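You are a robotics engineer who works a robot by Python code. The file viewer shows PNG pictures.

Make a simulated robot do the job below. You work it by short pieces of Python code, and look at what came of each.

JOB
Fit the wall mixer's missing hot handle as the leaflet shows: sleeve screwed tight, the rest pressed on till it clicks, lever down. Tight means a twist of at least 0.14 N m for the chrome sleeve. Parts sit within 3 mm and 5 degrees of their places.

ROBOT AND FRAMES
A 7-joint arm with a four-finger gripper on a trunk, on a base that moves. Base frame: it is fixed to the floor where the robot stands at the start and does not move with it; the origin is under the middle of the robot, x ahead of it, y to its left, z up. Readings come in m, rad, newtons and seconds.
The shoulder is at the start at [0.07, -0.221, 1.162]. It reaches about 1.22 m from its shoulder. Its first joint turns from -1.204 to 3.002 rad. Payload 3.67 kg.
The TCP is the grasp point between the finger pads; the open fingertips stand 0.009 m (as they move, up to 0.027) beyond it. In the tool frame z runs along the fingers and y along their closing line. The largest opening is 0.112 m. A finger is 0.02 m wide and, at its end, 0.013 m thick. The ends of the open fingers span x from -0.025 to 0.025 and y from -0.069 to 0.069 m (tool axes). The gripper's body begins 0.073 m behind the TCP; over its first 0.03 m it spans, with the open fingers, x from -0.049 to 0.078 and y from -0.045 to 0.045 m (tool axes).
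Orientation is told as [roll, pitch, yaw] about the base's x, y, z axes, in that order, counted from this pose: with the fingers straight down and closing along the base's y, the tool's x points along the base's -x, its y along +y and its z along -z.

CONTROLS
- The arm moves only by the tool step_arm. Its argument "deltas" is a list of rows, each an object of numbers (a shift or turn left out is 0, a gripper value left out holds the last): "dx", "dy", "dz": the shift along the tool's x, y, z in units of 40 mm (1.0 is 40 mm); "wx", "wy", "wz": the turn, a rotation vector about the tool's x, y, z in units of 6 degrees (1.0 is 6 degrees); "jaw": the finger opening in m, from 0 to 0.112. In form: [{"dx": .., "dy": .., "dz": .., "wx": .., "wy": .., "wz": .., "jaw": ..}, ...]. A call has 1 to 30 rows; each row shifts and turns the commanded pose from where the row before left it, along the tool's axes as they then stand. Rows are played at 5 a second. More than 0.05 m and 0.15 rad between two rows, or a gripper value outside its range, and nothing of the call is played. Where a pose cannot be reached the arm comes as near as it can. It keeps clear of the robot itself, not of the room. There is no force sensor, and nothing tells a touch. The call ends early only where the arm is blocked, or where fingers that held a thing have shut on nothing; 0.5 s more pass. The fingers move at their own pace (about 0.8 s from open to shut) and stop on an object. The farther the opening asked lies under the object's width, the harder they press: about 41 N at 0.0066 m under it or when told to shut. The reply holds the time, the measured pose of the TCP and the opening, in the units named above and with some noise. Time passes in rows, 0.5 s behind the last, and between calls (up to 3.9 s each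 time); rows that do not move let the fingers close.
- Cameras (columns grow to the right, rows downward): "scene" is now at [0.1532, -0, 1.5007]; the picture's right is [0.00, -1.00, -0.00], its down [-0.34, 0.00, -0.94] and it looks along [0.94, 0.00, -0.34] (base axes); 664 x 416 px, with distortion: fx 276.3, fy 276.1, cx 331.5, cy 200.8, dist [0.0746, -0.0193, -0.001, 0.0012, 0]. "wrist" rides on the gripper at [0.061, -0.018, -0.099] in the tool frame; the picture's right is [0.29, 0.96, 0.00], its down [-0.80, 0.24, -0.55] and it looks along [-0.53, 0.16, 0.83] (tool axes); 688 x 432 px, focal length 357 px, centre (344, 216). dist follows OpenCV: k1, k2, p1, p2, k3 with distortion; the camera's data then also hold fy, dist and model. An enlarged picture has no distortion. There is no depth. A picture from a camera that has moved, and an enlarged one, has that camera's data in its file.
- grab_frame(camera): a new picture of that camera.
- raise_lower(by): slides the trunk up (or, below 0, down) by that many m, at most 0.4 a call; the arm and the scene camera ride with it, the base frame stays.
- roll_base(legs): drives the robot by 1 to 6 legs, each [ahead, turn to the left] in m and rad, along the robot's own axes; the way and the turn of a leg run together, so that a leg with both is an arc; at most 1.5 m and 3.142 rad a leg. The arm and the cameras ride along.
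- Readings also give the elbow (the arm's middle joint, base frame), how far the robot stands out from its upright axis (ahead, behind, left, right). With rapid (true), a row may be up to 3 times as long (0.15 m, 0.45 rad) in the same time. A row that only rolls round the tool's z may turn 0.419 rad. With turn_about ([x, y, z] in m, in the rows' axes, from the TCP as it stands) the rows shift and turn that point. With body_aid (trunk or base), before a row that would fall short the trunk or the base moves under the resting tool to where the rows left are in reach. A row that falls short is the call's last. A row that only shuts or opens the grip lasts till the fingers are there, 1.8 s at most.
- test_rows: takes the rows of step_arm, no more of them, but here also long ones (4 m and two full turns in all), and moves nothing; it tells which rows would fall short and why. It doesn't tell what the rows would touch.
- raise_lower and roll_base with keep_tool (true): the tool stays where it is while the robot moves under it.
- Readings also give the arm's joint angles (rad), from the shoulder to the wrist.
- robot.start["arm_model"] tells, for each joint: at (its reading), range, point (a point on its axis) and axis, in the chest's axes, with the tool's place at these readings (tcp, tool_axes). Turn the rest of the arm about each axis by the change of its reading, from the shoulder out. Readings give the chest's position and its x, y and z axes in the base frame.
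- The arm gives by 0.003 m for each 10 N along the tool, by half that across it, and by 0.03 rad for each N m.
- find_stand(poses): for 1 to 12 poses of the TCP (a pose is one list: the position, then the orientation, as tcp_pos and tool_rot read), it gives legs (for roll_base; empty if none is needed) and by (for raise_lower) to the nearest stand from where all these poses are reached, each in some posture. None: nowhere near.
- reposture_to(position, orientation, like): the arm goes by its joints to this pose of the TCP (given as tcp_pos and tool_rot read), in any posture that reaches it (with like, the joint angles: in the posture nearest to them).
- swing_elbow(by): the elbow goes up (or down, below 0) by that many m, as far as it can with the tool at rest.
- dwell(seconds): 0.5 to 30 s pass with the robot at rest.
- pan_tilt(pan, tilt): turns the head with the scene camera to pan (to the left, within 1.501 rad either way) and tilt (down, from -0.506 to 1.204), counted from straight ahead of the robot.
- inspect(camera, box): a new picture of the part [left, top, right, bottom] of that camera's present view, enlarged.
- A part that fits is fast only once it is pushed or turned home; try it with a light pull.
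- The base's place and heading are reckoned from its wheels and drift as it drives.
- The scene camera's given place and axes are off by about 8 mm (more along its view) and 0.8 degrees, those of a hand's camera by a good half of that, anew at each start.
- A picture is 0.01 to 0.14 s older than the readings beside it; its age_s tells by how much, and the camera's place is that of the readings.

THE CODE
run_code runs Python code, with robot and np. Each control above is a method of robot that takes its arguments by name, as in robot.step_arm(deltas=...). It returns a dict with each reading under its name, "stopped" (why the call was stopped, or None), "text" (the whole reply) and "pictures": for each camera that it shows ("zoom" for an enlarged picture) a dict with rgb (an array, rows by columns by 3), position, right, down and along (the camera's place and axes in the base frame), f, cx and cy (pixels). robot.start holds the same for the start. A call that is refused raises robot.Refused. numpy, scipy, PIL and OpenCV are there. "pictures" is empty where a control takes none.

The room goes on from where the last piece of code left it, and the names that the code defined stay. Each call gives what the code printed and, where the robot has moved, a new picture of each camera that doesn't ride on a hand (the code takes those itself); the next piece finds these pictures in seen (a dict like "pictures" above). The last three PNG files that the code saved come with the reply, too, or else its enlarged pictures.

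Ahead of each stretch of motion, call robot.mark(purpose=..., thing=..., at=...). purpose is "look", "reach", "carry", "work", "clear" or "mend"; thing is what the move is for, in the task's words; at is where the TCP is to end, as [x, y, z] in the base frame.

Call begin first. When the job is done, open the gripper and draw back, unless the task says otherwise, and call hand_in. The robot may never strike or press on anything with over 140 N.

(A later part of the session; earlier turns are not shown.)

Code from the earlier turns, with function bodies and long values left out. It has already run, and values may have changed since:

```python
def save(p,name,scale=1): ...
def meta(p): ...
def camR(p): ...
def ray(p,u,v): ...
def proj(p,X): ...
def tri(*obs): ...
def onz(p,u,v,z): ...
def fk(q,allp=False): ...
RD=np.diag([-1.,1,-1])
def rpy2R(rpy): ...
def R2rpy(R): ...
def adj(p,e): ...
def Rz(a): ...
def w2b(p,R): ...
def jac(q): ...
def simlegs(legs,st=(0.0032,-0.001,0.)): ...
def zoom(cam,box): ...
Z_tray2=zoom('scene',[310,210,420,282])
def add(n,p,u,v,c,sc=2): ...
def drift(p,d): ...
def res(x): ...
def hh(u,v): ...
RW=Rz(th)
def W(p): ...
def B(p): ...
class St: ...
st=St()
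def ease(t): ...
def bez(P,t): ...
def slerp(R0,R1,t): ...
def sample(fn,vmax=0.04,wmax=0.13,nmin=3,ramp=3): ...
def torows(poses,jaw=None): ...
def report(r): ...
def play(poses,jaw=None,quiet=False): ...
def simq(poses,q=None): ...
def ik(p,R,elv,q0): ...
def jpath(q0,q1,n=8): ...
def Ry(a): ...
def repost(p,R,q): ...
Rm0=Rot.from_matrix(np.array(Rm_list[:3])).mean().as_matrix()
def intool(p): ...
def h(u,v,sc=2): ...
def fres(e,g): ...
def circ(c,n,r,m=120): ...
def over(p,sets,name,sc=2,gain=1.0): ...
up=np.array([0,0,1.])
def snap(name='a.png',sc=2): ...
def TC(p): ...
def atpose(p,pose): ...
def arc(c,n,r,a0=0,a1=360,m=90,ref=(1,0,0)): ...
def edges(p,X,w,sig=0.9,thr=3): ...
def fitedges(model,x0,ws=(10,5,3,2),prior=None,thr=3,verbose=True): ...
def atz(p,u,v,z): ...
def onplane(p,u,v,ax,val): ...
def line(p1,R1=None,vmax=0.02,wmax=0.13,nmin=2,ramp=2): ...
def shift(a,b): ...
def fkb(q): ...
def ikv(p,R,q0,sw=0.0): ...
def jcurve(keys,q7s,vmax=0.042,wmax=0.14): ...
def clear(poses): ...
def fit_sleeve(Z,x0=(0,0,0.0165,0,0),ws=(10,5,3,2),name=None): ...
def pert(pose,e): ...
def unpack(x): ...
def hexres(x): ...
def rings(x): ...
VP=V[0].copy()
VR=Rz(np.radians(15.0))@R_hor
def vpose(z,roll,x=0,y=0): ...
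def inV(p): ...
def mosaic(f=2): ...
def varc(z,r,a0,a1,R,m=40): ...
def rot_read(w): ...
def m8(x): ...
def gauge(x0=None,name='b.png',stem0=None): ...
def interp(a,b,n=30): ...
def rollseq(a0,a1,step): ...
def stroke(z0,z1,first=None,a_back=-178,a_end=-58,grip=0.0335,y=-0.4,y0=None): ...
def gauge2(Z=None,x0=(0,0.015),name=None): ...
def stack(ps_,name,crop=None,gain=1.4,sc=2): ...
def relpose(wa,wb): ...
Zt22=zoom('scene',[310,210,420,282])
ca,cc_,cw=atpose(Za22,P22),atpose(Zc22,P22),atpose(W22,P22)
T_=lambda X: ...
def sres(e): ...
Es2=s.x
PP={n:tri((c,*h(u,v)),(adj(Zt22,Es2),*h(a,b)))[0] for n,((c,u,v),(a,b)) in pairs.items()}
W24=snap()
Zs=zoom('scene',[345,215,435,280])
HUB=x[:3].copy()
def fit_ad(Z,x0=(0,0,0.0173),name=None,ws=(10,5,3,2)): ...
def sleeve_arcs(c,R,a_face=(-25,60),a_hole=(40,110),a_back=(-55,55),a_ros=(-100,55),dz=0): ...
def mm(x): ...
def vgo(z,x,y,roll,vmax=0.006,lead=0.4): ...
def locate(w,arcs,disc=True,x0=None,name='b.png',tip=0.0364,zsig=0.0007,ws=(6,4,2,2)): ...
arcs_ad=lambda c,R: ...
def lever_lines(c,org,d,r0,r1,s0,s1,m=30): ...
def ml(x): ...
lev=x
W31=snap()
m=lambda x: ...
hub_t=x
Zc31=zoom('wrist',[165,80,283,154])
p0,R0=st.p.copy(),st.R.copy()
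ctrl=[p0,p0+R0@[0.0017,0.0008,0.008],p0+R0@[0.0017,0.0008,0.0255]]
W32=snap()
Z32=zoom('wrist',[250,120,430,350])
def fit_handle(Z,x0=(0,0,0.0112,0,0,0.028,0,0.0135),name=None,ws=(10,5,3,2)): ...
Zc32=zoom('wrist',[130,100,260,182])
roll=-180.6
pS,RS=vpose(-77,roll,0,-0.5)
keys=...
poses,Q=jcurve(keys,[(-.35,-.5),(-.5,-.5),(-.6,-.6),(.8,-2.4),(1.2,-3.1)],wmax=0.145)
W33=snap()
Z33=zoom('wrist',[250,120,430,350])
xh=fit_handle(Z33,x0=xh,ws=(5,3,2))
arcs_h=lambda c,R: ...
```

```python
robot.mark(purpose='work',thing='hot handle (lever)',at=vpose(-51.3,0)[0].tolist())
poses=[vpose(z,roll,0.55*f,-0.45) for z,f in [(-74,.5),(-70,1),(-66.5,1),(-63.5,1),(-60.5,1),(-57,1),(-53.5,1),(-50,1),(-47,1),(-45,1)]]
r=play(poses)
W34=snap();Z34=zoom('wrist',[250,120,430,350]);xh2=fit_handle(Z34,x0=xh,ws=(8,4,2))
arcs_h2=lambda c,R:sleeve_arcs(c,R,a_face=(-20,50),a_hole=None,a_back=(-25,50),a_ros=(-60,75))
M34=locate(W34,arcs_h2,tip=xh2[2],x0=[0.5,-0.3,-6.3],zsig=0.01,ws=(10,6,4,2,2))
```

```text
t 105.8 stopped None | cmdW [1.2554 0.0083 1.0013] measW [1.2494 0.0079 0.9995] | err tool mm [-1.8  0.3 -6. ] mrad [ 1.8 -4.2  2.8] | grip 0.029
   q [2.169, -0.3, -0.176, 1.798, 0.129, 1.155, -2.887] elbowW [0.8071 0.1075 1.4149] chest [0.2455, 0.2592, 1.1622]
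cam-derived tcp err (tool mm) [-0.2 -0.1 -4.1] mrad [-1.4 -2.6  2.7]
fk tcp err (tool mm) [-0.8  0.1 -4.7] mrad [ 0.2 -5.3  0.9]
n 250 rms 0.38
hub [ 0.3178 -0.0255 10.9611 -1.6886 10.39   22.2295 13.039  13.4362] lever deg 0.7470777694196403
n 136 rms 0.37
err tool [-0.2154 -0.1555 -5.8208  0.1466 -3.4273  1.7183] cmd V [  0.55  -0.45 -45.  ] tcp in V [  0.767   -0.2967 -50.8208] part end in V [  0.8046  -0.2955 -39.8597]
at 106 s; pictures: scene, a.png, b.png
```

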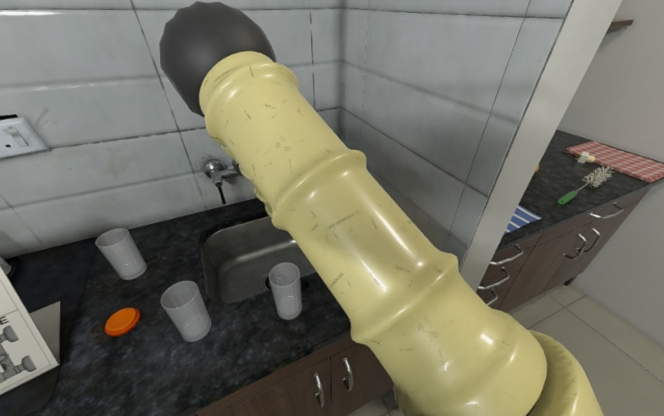

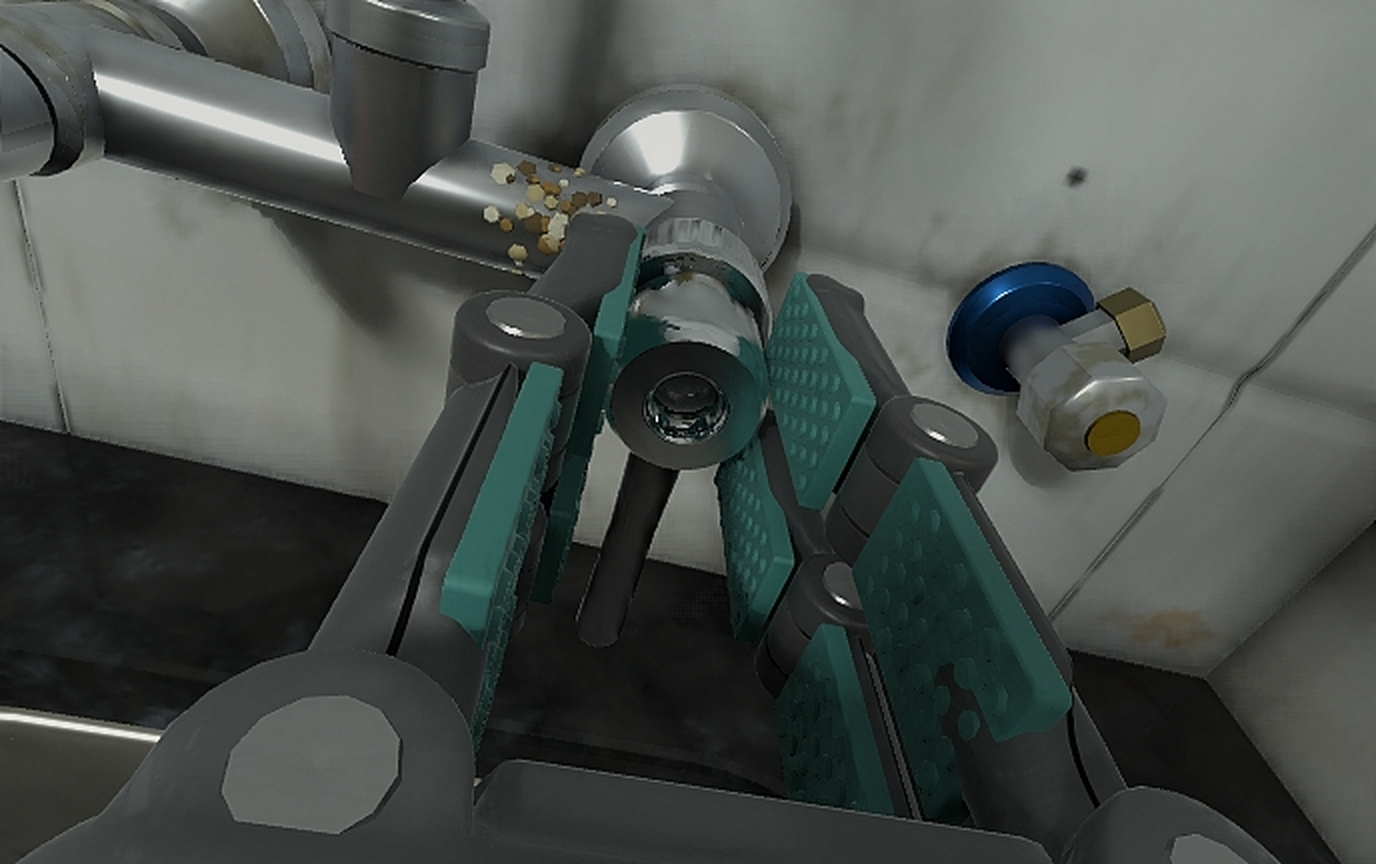

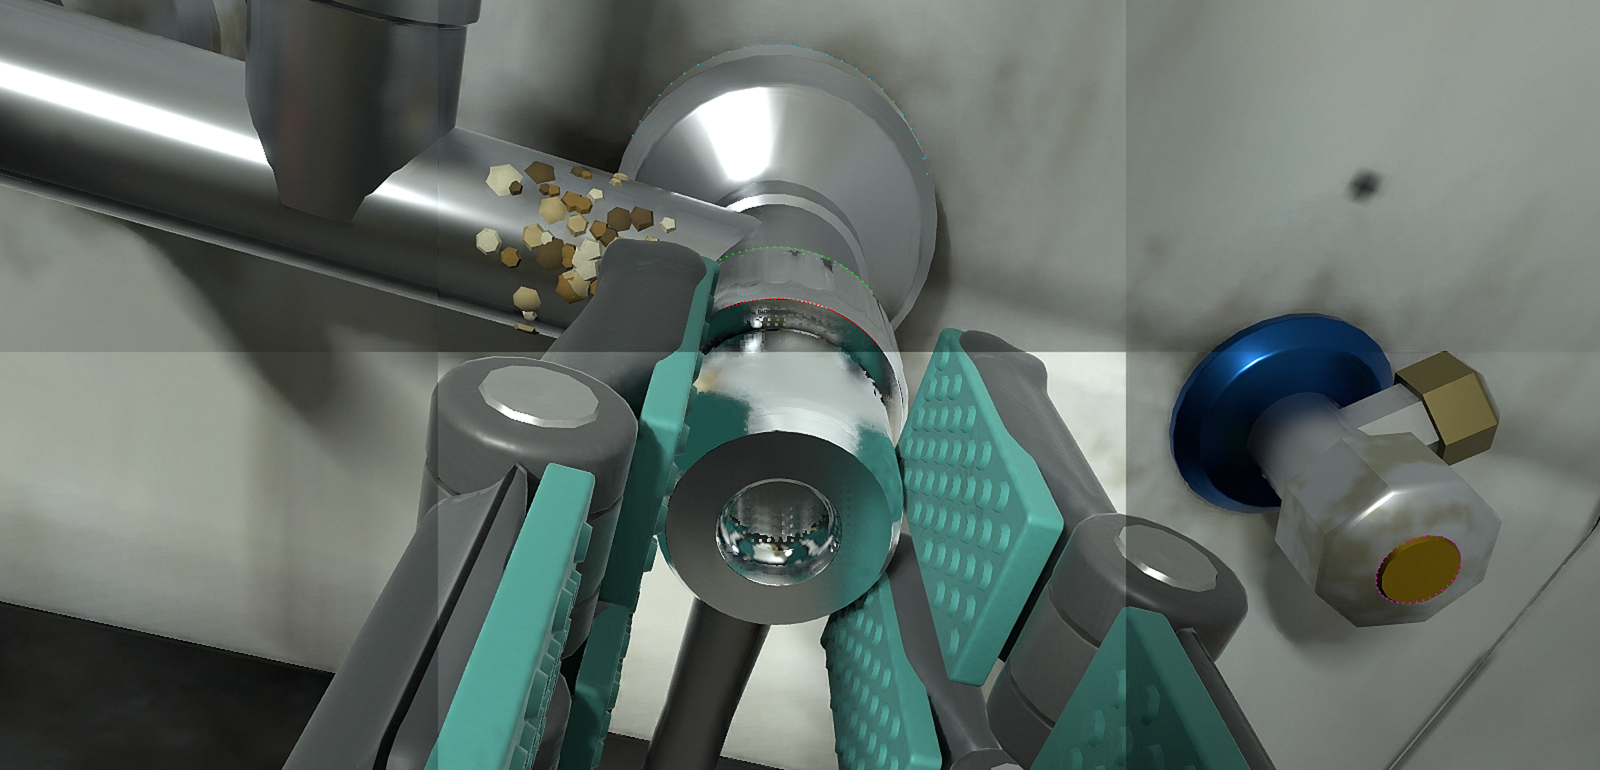

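```python
Z34b=zoom('wrist',[283,100,401,174])
r=play(vgo(-53.2,0.4,-0.4,roll,vmax=0.003,lead=0.5))
W35=snap(None);Z35=zoom('wrist',[250,120,430,350]);xh3=fit_handle(Z35,x0=xh,ws=(8,4,2))
M35=locate(W35,arcs_h2,tip=xh3[2],x0=[0,-0.2,1.5],zsig=0.01,ws=(10,6,4,2,2),name=None)
Z35b=zoom('wrist',[283,100,401,174]);stack([Z34b,Z35b],'a.png',(0,20,688,320),gain=1.3)
```

```text
t 106.8 stopped None | cmdW [1.2472 0.0083 1.0014] measW [1.2493 0.008  0.9995] | err tool mm [-1.9  0.3  2.1] mrad [-0.2 -4.2  1.6] | grip 0.029
   q [2.173, -0.302, -0.178, 1.803, 0.131, 1.159, -2.883] elbowW [0.8025 0.1113 1.4131] chest [0.2472, 0.2592, 1.1617]
cam-derived tcp err (tool mm) [-0.4 -0.1  4. ] mrad [-1.7 -1.8  2.9]
fk tcp err (tool mm) [0.  1.4 3.6] mrad [-1.2 -2.5  2.4]
n 247 rms 0.36
hub [ 0.329  -0.0245 10.9192 -1.6164  9.2657 22.3377 12.6997 13.441 ] lever deg 0.7276381495493982
n 135 rms 0.38
err tool [-0.4057 -0.138   2.2416 -0.6267 -2.4572  1.7026] cmd V [  0.4  -0.4 -53.2] tcp in V [  0.8071  -0.2662 -50.9584] part end in V [  0.8338  -0.2733 -40.0392]
at 107 s; pictures: scene, a.png
```

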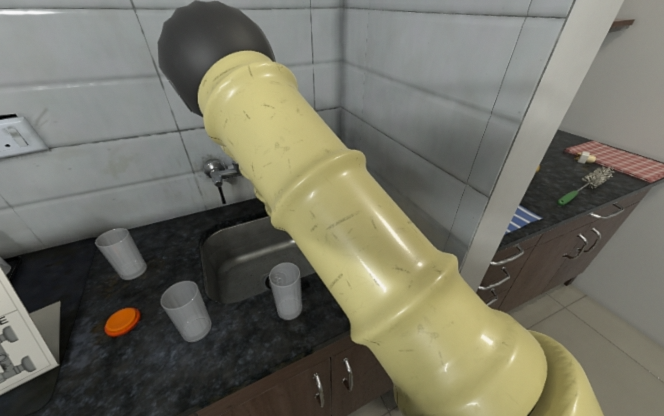

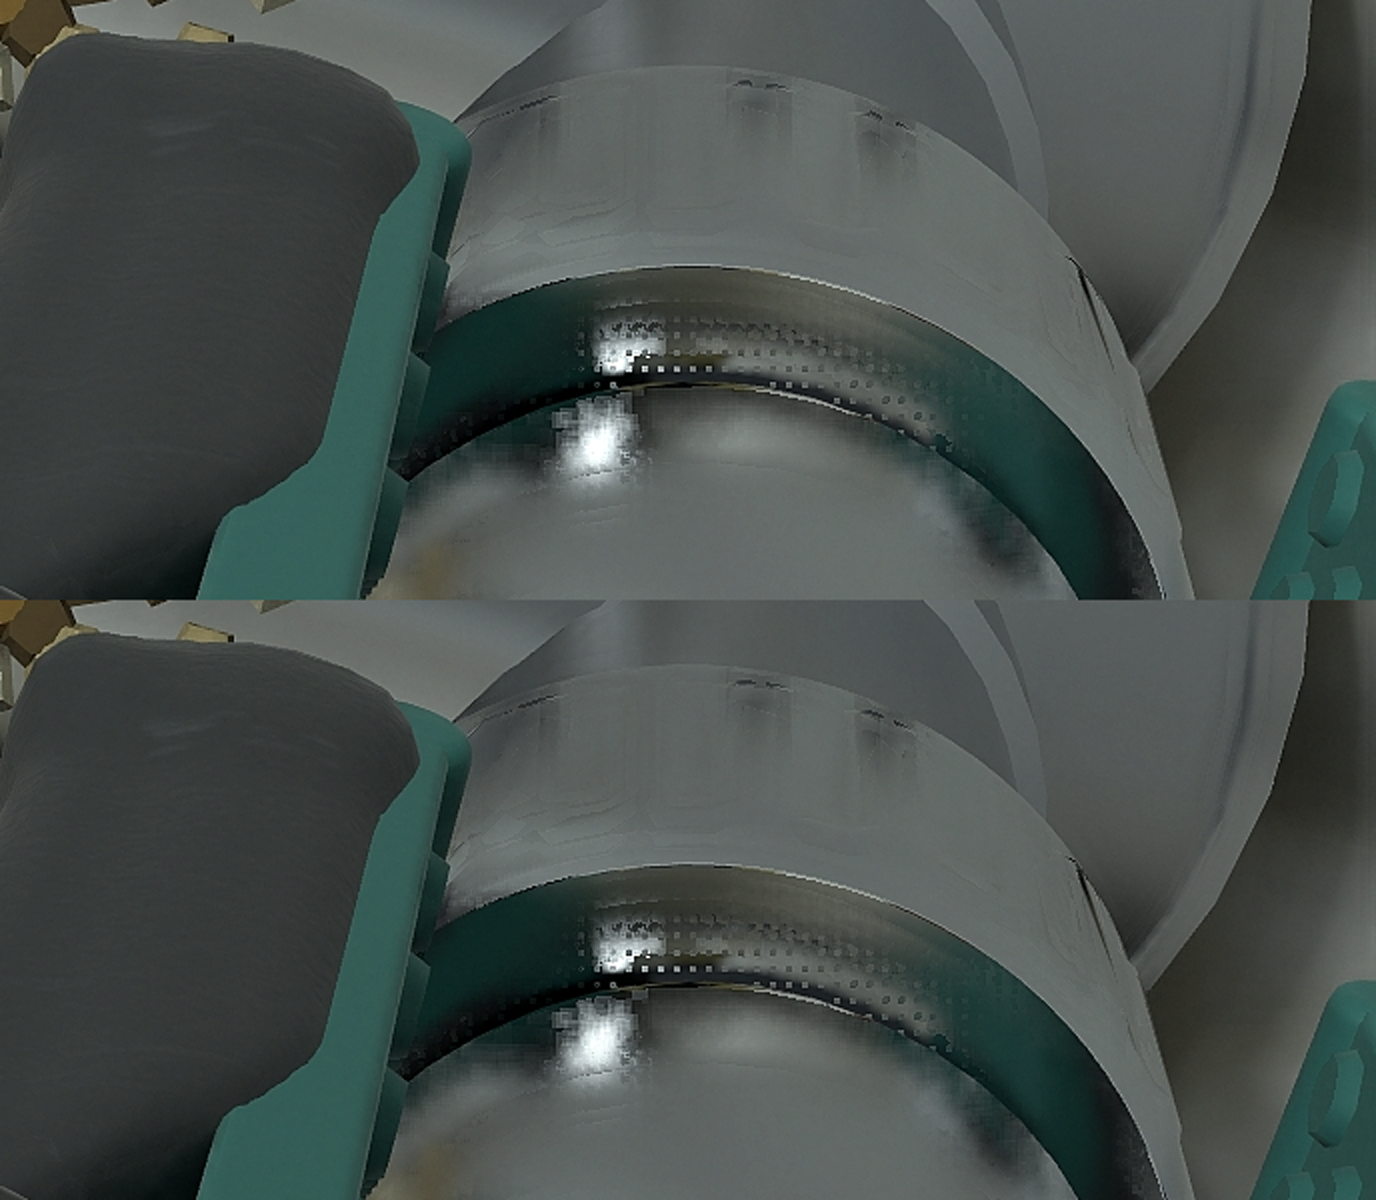

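```python
def hubtied(w,ht):
    P_=pert(w['cmd'],np.r_[0,0,0,rot_read(w)]);return HUB+up*0.0005-P_[1]@ht,P_[1]
c31=atpose(Zc31,hubtied(W31,hub_t));c32=atpose(Zc32,hubtied(W32,np.array([0.0003,0,0.011])))
def caparcs(c,top,r,hh_,n=up,lo=(-65,65),hi=(110,250)):
    ref=np.array(c['position'])-top
    return [(c,arc(top,n,r,*hi,40,ref)),(c,arc(top-n*hh_,n,r,*lo,40,ref))]
m=lambda x:sum([caparcs(c,x[:3],x[3],x[4]) for c in (cc_,c31,c32,adj(Zt22,Es2))],[])
x=fitedges(m,[*PP['red'],0.01,0.006],ws=(15,8,4,2));print(W(x[:3]),x[3:]);CAP=x[:3].copy();cap_r,cap_h=x[3:]
rim=lambda v,z:np.array([B([u,v+(u-0.946)*0.026,z]) for u in np.linspace(0.92,0.98,40)])
over(c32,[X for _,X in m(x)[4:6]]+[rim(-0.2543,0.853),rim(-0.2575,0.853),rim(-0.2525,0.843)],'a.png')
# camera housing in the tool frame, from an earlier head picture
cen=np.array([0.061,-0.0215,-0.100])-Rm0[:,2]*0.015
cube=np.array([cen+Rm0@(np.array([i,j,k_])*0.013) for i in (-1,1) for j in (-1,1) for k_ in (-1,1)]);print(cube.max(0),cube.min(0))
over(adj(Zs,Es2),[W24['cmd'][0]+cube@W24['cmd'][1].T],'b.png')
Zw=zoom('scene',[310,210,420,282])
print([W(onz(adj(Z_tray2,Es2),*h(u,v),0.8395)) for u,v in [(1326,607),(745,0)]],[W(onz(cw,*h(u,v),0.8395)) for u,v in [(355,10),(349,260)]])
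```

```text
n 266 rms 0.53
[ 0.9442 -0.242   0.8575] [0.0097 0.0062]
[ 0.09   -0.0062 -0.0945] [ 0.048  -0.0415 -0.1305]
[array([ 0.8453, -0.3345,  0.8395]), array([ 1.1284, -0.3332,  0.8395])] [array([ 0.8604, -0.3357,  0.8395]), array([ 0.9422, -0.3353,  0.8395])]
at 107 s; pictures: a.png, b.png
```

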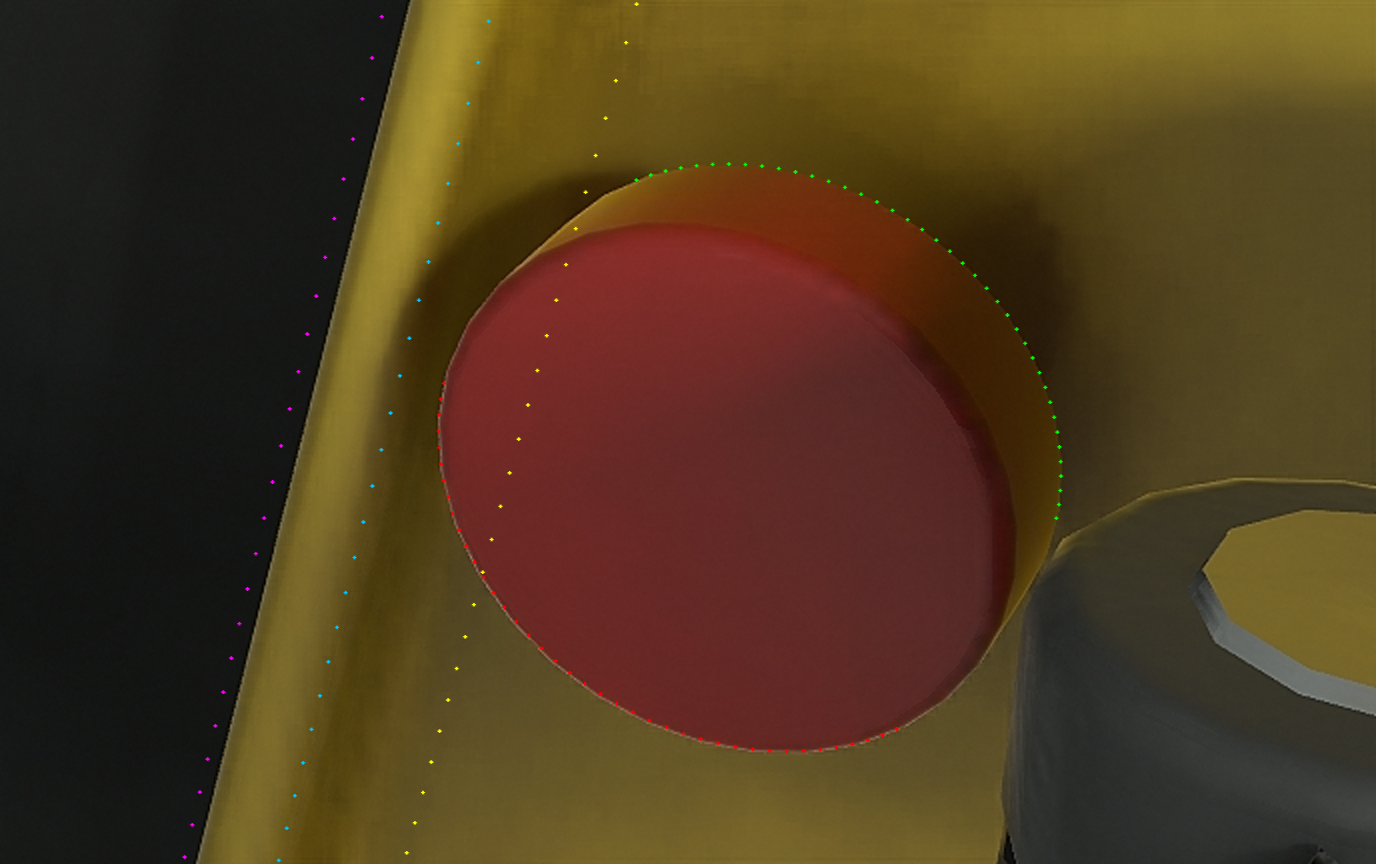

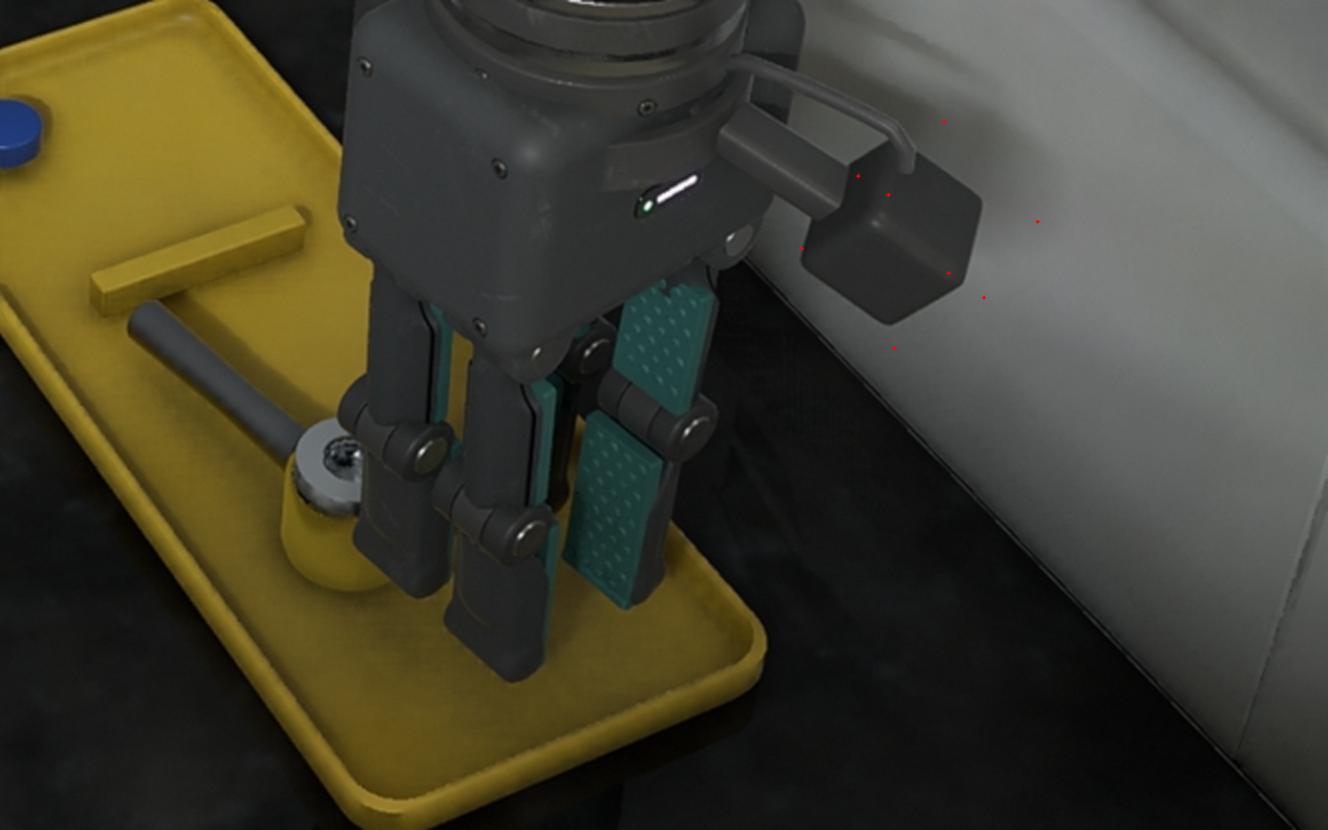

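```python
robot.mark(purpose='clear',thing='hot handle (lever)',at=vpose(-84,0)[0].tolist())
P=[vpose(z,roll,0.3,-0.4) for z in (-51.5,-51.5,-59,-73,-84)]
r=play(P,jaw=[None,0.04,None,None,None])
W36=snap();M36=mosaic(3)
Rc=RW@Rz(np.radians(91.5))@RD
pC=B([0.945,-0.205,0.975])
qC=ikv(pC,Rc,[2.6,0.2,-0.2,2.0,0,-0.5,-1.8],sw=-0.02);print(qC)
pp=[fkb((1-t)*np.array(st.last['joint angles'])+t*qC) for t in np.linspace(0,1,14)];clear([x[:2] for x in pp]);print([W(x[2][3]).round(3)[1] for x in pp])
print([round(max(inV(p+R@[a_,b_,0.027])[2] for a_ in (-.025,.025) for b_ in (-.033,.033)),1) for p,R,_ in pp[:6]])
```

```text
t 108.5 stopped None | cmdW [1.2164 0.008  1.0015] measW [1.2178 0.0079 1.0004] | err tool mm [-1.1  0.1  1.4] mrad [-2.2  0.2  1.7] | grip 0.0398
   q [2.199, -0.312, -0.166, 1.887, 0.134, 1.218, -2.878] elbowW [0.7926 0.1176 1.4256] chest [0.2456, 0.2595, 1.1612]
cam-derived tcp err (tool mm) [ 0.1 -0.4  2.6] mrad [ 0.4 -0.5  0.2]
fk tcp err (tool mm) [-1.1  0.2  0.1] mrad [ 0.4 -1.2  1.1]
[ 2.6013  0.1877 -0.2099  2.0065 -0.092  -0.5699 -1.8085]
tcp [1.218 0.007 1.002] z [ 1.    0.01 -0.  ] glass: wr 0.108 body 0.210 cam 0.224 | spout: body 0.144 cam 0.091 | wall: cam 0.360 wr 0.339
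tcp [ 1.218 -0.024  0.996] z [ 0.99 -0.04 -0.11] glass: wr 0.125 body 0.219 cam 0.242 | spout: body 0.153 cam 0.103 | wall: cam 0.329 wr 0.320
tcp [ 1.214 -0.053  0.989] z [ 0.97 -0.09 -0.23] glass: wr 0.143 body 0.227 cam 0.259 | spout: body 0.166 cam 0.124 | wall: cam 0.298 wr 0.302
tcp [ 1.205 -0.08   0.983] z [ 0.93 -0.14 -0.34] glass: wr 0.162 body 0.235 cam 0.275 | spout: body 0.181 cam 0.150 | wall: cam 0.268 wr 0.284
tcp [ 1.191 -0.105  0.976] z [ 0.88 -0.17 -0.45] glass: wr 0.181 body 0.241 cam 0.288 | spout: body 0.198 cam 0.177 | wall: cam 0.238 wr 0.267
tcp [ 1.174 -0.127  0.97 ] z [ 0.81 -0.19 -0.55] glass: wr 0.201 body 0.246 cam 0.300 | spout: body 0.216 cam 0.205 | wall: cam 0.210 wr 0.249
tcp [ 1.154 -0.146  0.965] z [ 0.74 -0.2  -0.65] glass: wr 0.219 body 0.250 cam 0.309 | spout: body 0.234 cam 0.233 | wall: cam 0.184 wr 0.233
tcp [ 1.13  -0.163  0.96 ] z [ 0.65 -0.2  -0.73] glass: wr 0.238 body 0.254 cam 0.317 | spout: body 0.253 cam 0.260 | wall: cam 0.159 wr 0.216
tcp [ 1.103 -0.176  0.958] z [ 0.55 -0.19 -0.81] glass: wr 0.255 body 0.256 cam 0.322 | spout: body 0.271 cam 0.286 | wall: cam 0.137 wr 0.200
tcp [ 1.074 -0.187  0.957] z [ 0.45 -0.17 -0.88] glass: wr 0.273 body 0.259 cam 0.326 | spout: body 0.289 cam 0.310 | wall: cam 0.118 wr 0.185
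tcp [ 1.044 -0.194  0.958] z [ 0.34 -0.14 -0.93] glass: wr 0.289 body 0.261 cam 0.329 | spout: body 0.307 cam 0.334 | wall: cam 0.101 wr 0.170
tcp [ 1.012 -0.2    0.961] z [ 0.23 -0.1  -0.97] glass: wr 0.305 body 0.264 cam 0.331 | spout: body 0.324 cam 0.357 | wall: cam 0.086 wr 0.156
tcp [ 0.979 -0.203  0.967] z [ 0.11 -0.05 -0.99] glass: wr 0.321 body 0.268 cam 0.333 | spout: body 0.342 cam 0.379 | wall: cam 0.074 wr 0.142
tcp [ 0.945 -0.205  0.975] z [ 0.  0. -1.] glass: wr 0.335 body 0.273 cam 0.335 | spout: body 0.360 cam 0.400 | wall: cam 0.065 wr 0.129
[np.float64(0.116), np.float64(0.096), np.float64(0.077), np.float64(0.057), np.float64(0.038), np.float64(0.018), np.float64(-0.002), np.float64(-0.022), np.float64(-0.042), np.float64(-0.062), np.float64(-0.082), np.float64(-0.102), np.float64(-0.121), np.float64(-0.141)]
[np.float64(-55.1), np.float64(-50.7), np.float64(-51.2), np.float64(-56.6), np.float64(-66.7), np.float64(-81.5)]
at 108 s; pictures: scene, a.png
```

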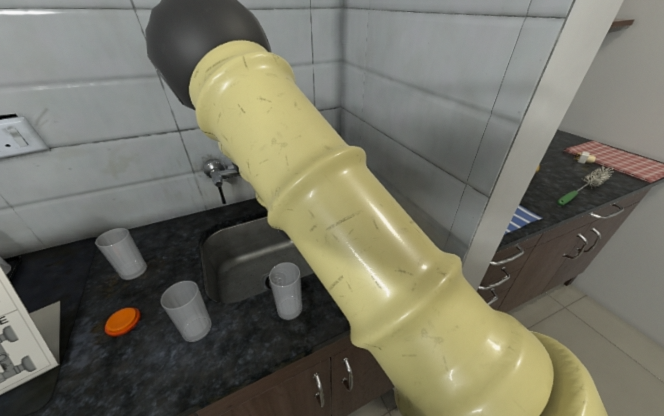

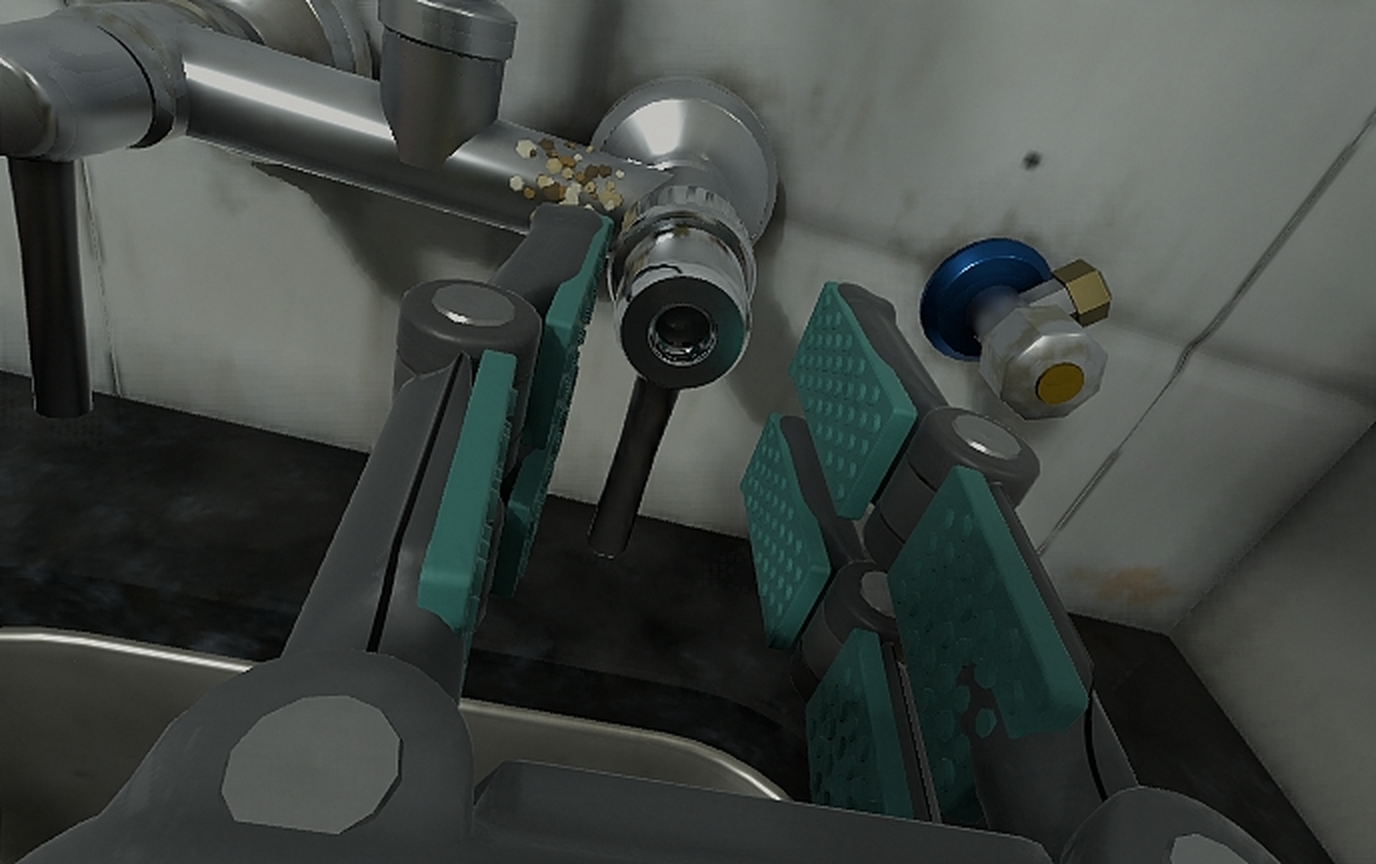

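```python
M36l=locate(W36,lambda c,R:sleeve_arcs(c,R,a_face=(-40,50),a_hole=None,a_back=(-35,60),a_ros=(-70,75)),name=None)
c36=atpose(M36l,M36l['pose'])
m=lambda x:[(c36,arc(VP+VR@x[:3],VR[:,2],0.0135,0,360,80,up))]+lever_lines(c36,VP+VR@(x[:3]+[0,0,0.0135]),VR@[np.cos(x[3]),np.sin(x[3]),0],lev[2],lev[3],0.028,0.058)
x=fitedges(m,[0,0,-0.041,0],ws=(8,4,2));print('hub face in V',x[:3]*1000,'lever deg from down',np.degrees(x[3]))
pC=B([0.945,-0.21,0.955]);qC=ikv(pC,Rc,qC,sw=-0.02)
robot.mark(purpose='reach',thing='red cap',at=B([0.945,-0.225,0.8755]).tolist())
r=repost(pC,Rc,qC)
W37=snap();P37=pert(W37['cmd'],np.r_[0,0,0,rot_read(W37)]);u,v=proj(atpose(W37,P37),PP['red']);Z37=zoom('wrist',[u-60,v-42,u+60,v+33]);c37=atpose(Z37,P37)
m=lambda x:sum([caparcs(c,x[:3],x[3],x[4]) for c in (cc_,c31,c32,c37)],[])
x=fitedges(m,[*PP['red'],0.01,0.0063],ws=(15,8,4,3));print(W(x[:3]),x[3:])
over(c37,[X for _,X in m(x)[6:8]]+[rim(-0.2543,0.853),rim(-0.2575,0.853),rim(-0.2525,0.843)],'b.png')
```

```text
n 136 rms 0.42
err tool [ 0.6776 -0.0271  0.6747  0.0458  1.2135 -0.4454] cmd V [  0.3  -0.4 -84. ] tcp in V [ -0.3773  -0.3658 -83.3253] part end in V [ -0.4215  -0.3637 -46.9253]
n 139 rms 0.36
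hub face in V [  0.4536  -0.2364 -39.9238] lever deg from down -0.025025548298236684
t 112.1 stopped None | cmdW [ 0.945 -0.21   0.955] measW [ 0.9445 -0.2108  0.9537] | err tool mm [0.8 0.5 1.3] mrad [-2.  -3.   0.3] | grip 0.0398
   q [2.571, 0.215, -0.202, 2.002, -0.127, -0.543, -1.787] elbowW [ 0.6697 -0.1559  1.5687] chest [0.246, 0.2588, 1.1612]
cam-derived tcp err (tool mm) [-0.7 -0.9 -0.9] mrad [-1.3 -2.2 -0.5]
fk tcp err (tool mm) [0.1 0.8 1.4] mrad [-1.3 -3.5 -0.1]
n 232 rms 0.59
[ 0.9447 -0.2422  0.8565] [0.0098 0.0063]
at 112 s; pictures: scene, a.png, b.png
```

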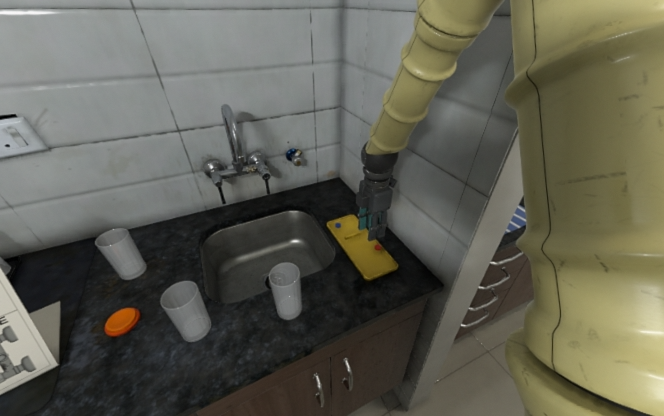

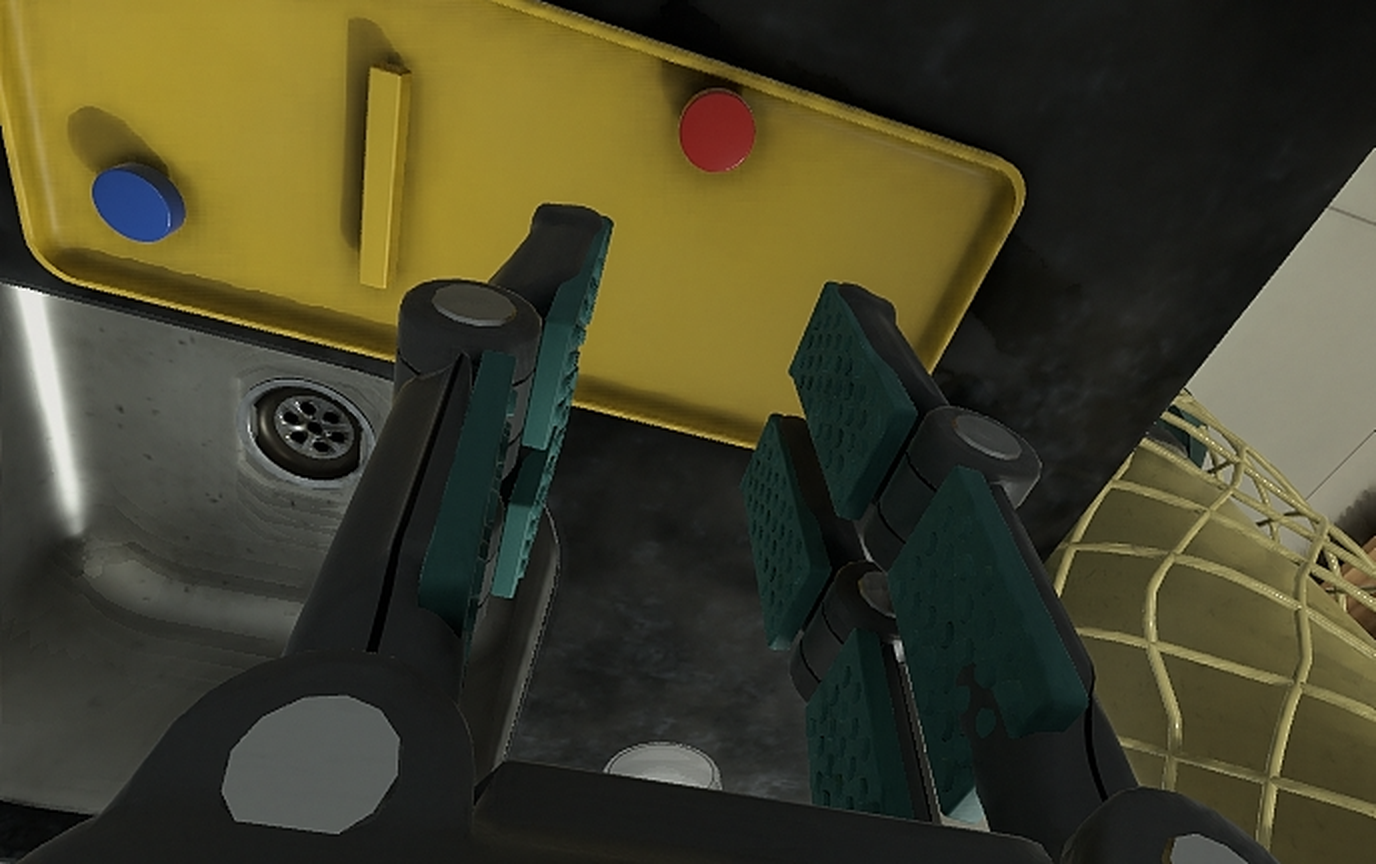

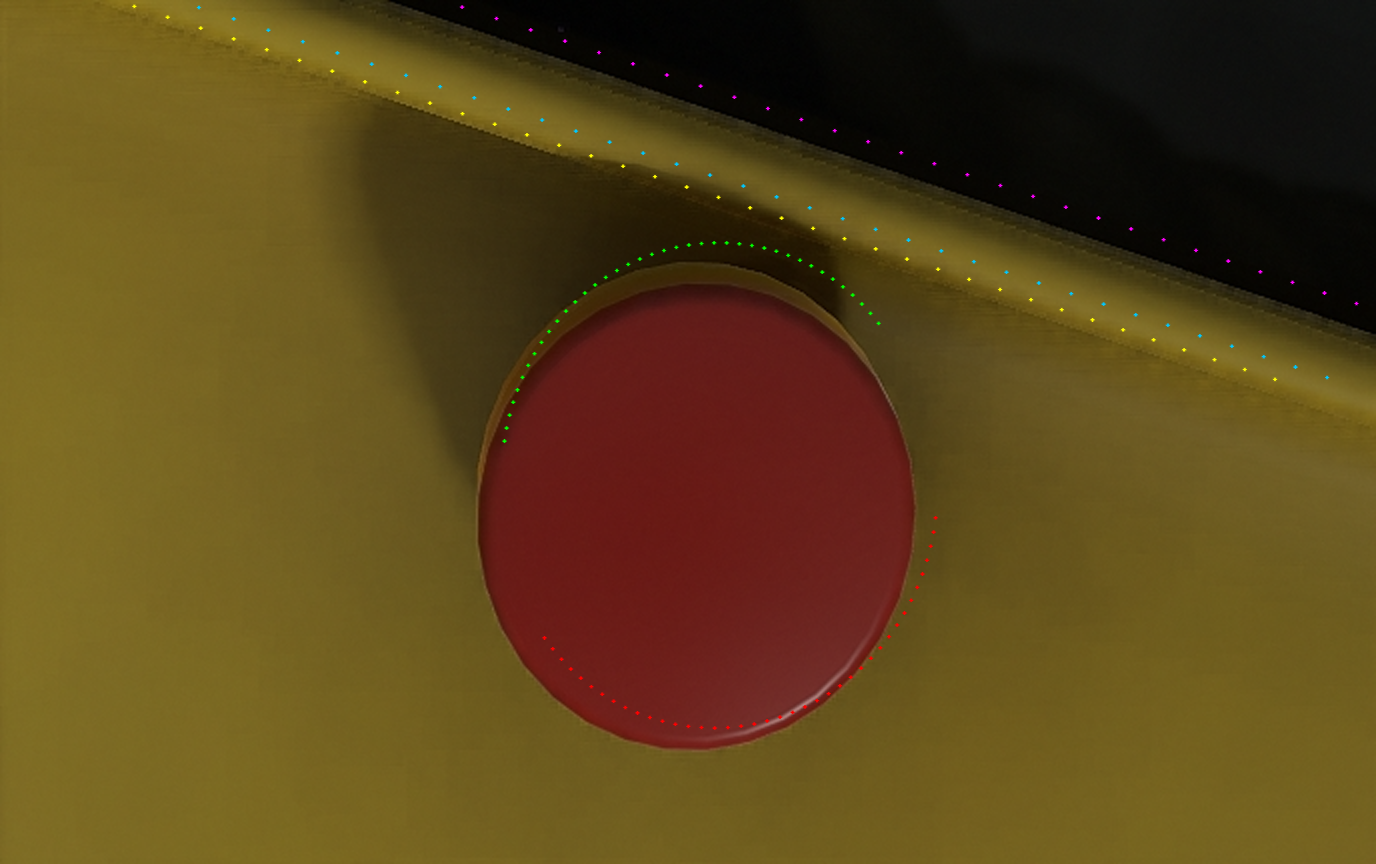

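```python
Zm37=zoom('scene',[215,140,325,209])
T=TC(Z37);dn=np.array([0,0,-1.])
m=lambda x:caparcs(T,x[:3],0.01,0.0064,dn)
x=fitedges(m,atz(T,696,516,0.1),ws=(10,5,3,2));print('cap in tool',x*1000,'W',W(st.p+st.R@x))
ct=atz(T,*((proj(T,x)+.5)*2-.5),0.1005);capB=st.p+st.R@ct;print(W(capB))
p1=capB-st.R@[0.017,0,0.033]
p0,R0=st.p.copy(),st.R.copy()
r=play(sample(lambda t:(bez([p0,p1+up*0.035,p1],t),R0),vmax=0.02,ramp=2),jaw=0.032)
W38=snap();Z38=zoom('wrist',[295,108,415,183]);T=TC(Z38)
m=lambda x:caparcs(T,x[:3],0.01,0.0064,dn)
x=fitedges(m,[0.017,0,0.033],ws=(20,10,5,3,2));print('cap in tool',x*1000);cap_t=x
over(T,[X for _,X in m(x)],'b.png')
Zs38=zoom('scene',[335,212,425,268]);cs=adj(Zs38,Es2)
tips=np.array([st.p+st.R@[x_,y_,0.0265] for x_ in (-.0248,-.005,.005,.0248) for y_ in (-.016,.016)])
over(cs,[circ(st.p+st.R@cap_t,up,0.01,30),tips],'c.png')
```

```text
n 80 rms 0.17
cap in tool [ 30.7851   0.4935 101.4666] W [ 0.9453 -0.2408  0.8535]
[ 0.9454 -0.2409  0.8545]
t 113.7 stopped None | cmdW [ 0.945  -0.224   0.8875] measW [ 0.9448 -0.2235  0.8868] | err tool mm [-0.5  0.2  0.7] mrad [-2.  -3.   0.3] | grip 0.0315
   q [2.457, 0.257, -0.199, 1.984, -0.152, -0.443, -1.787] elbowW [ 0.7143 -0.1726  1.5277] chest [0.2458, 0.2593, 1.1612]
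cam-derived tcp err (tool mm) [-1.5 -2.4 -0.4] mrad [-0.7 -3.6 -0.1]
fk tcp err (tool mm) [0.2 0.3 0.9] mrad [-1.  -4.1  1.7]
n 66 rms 0.24
cap in tool [17.579   0.5182 33.7323]
at 114 s; pictures: scene, a.png, b.png, c.png
```

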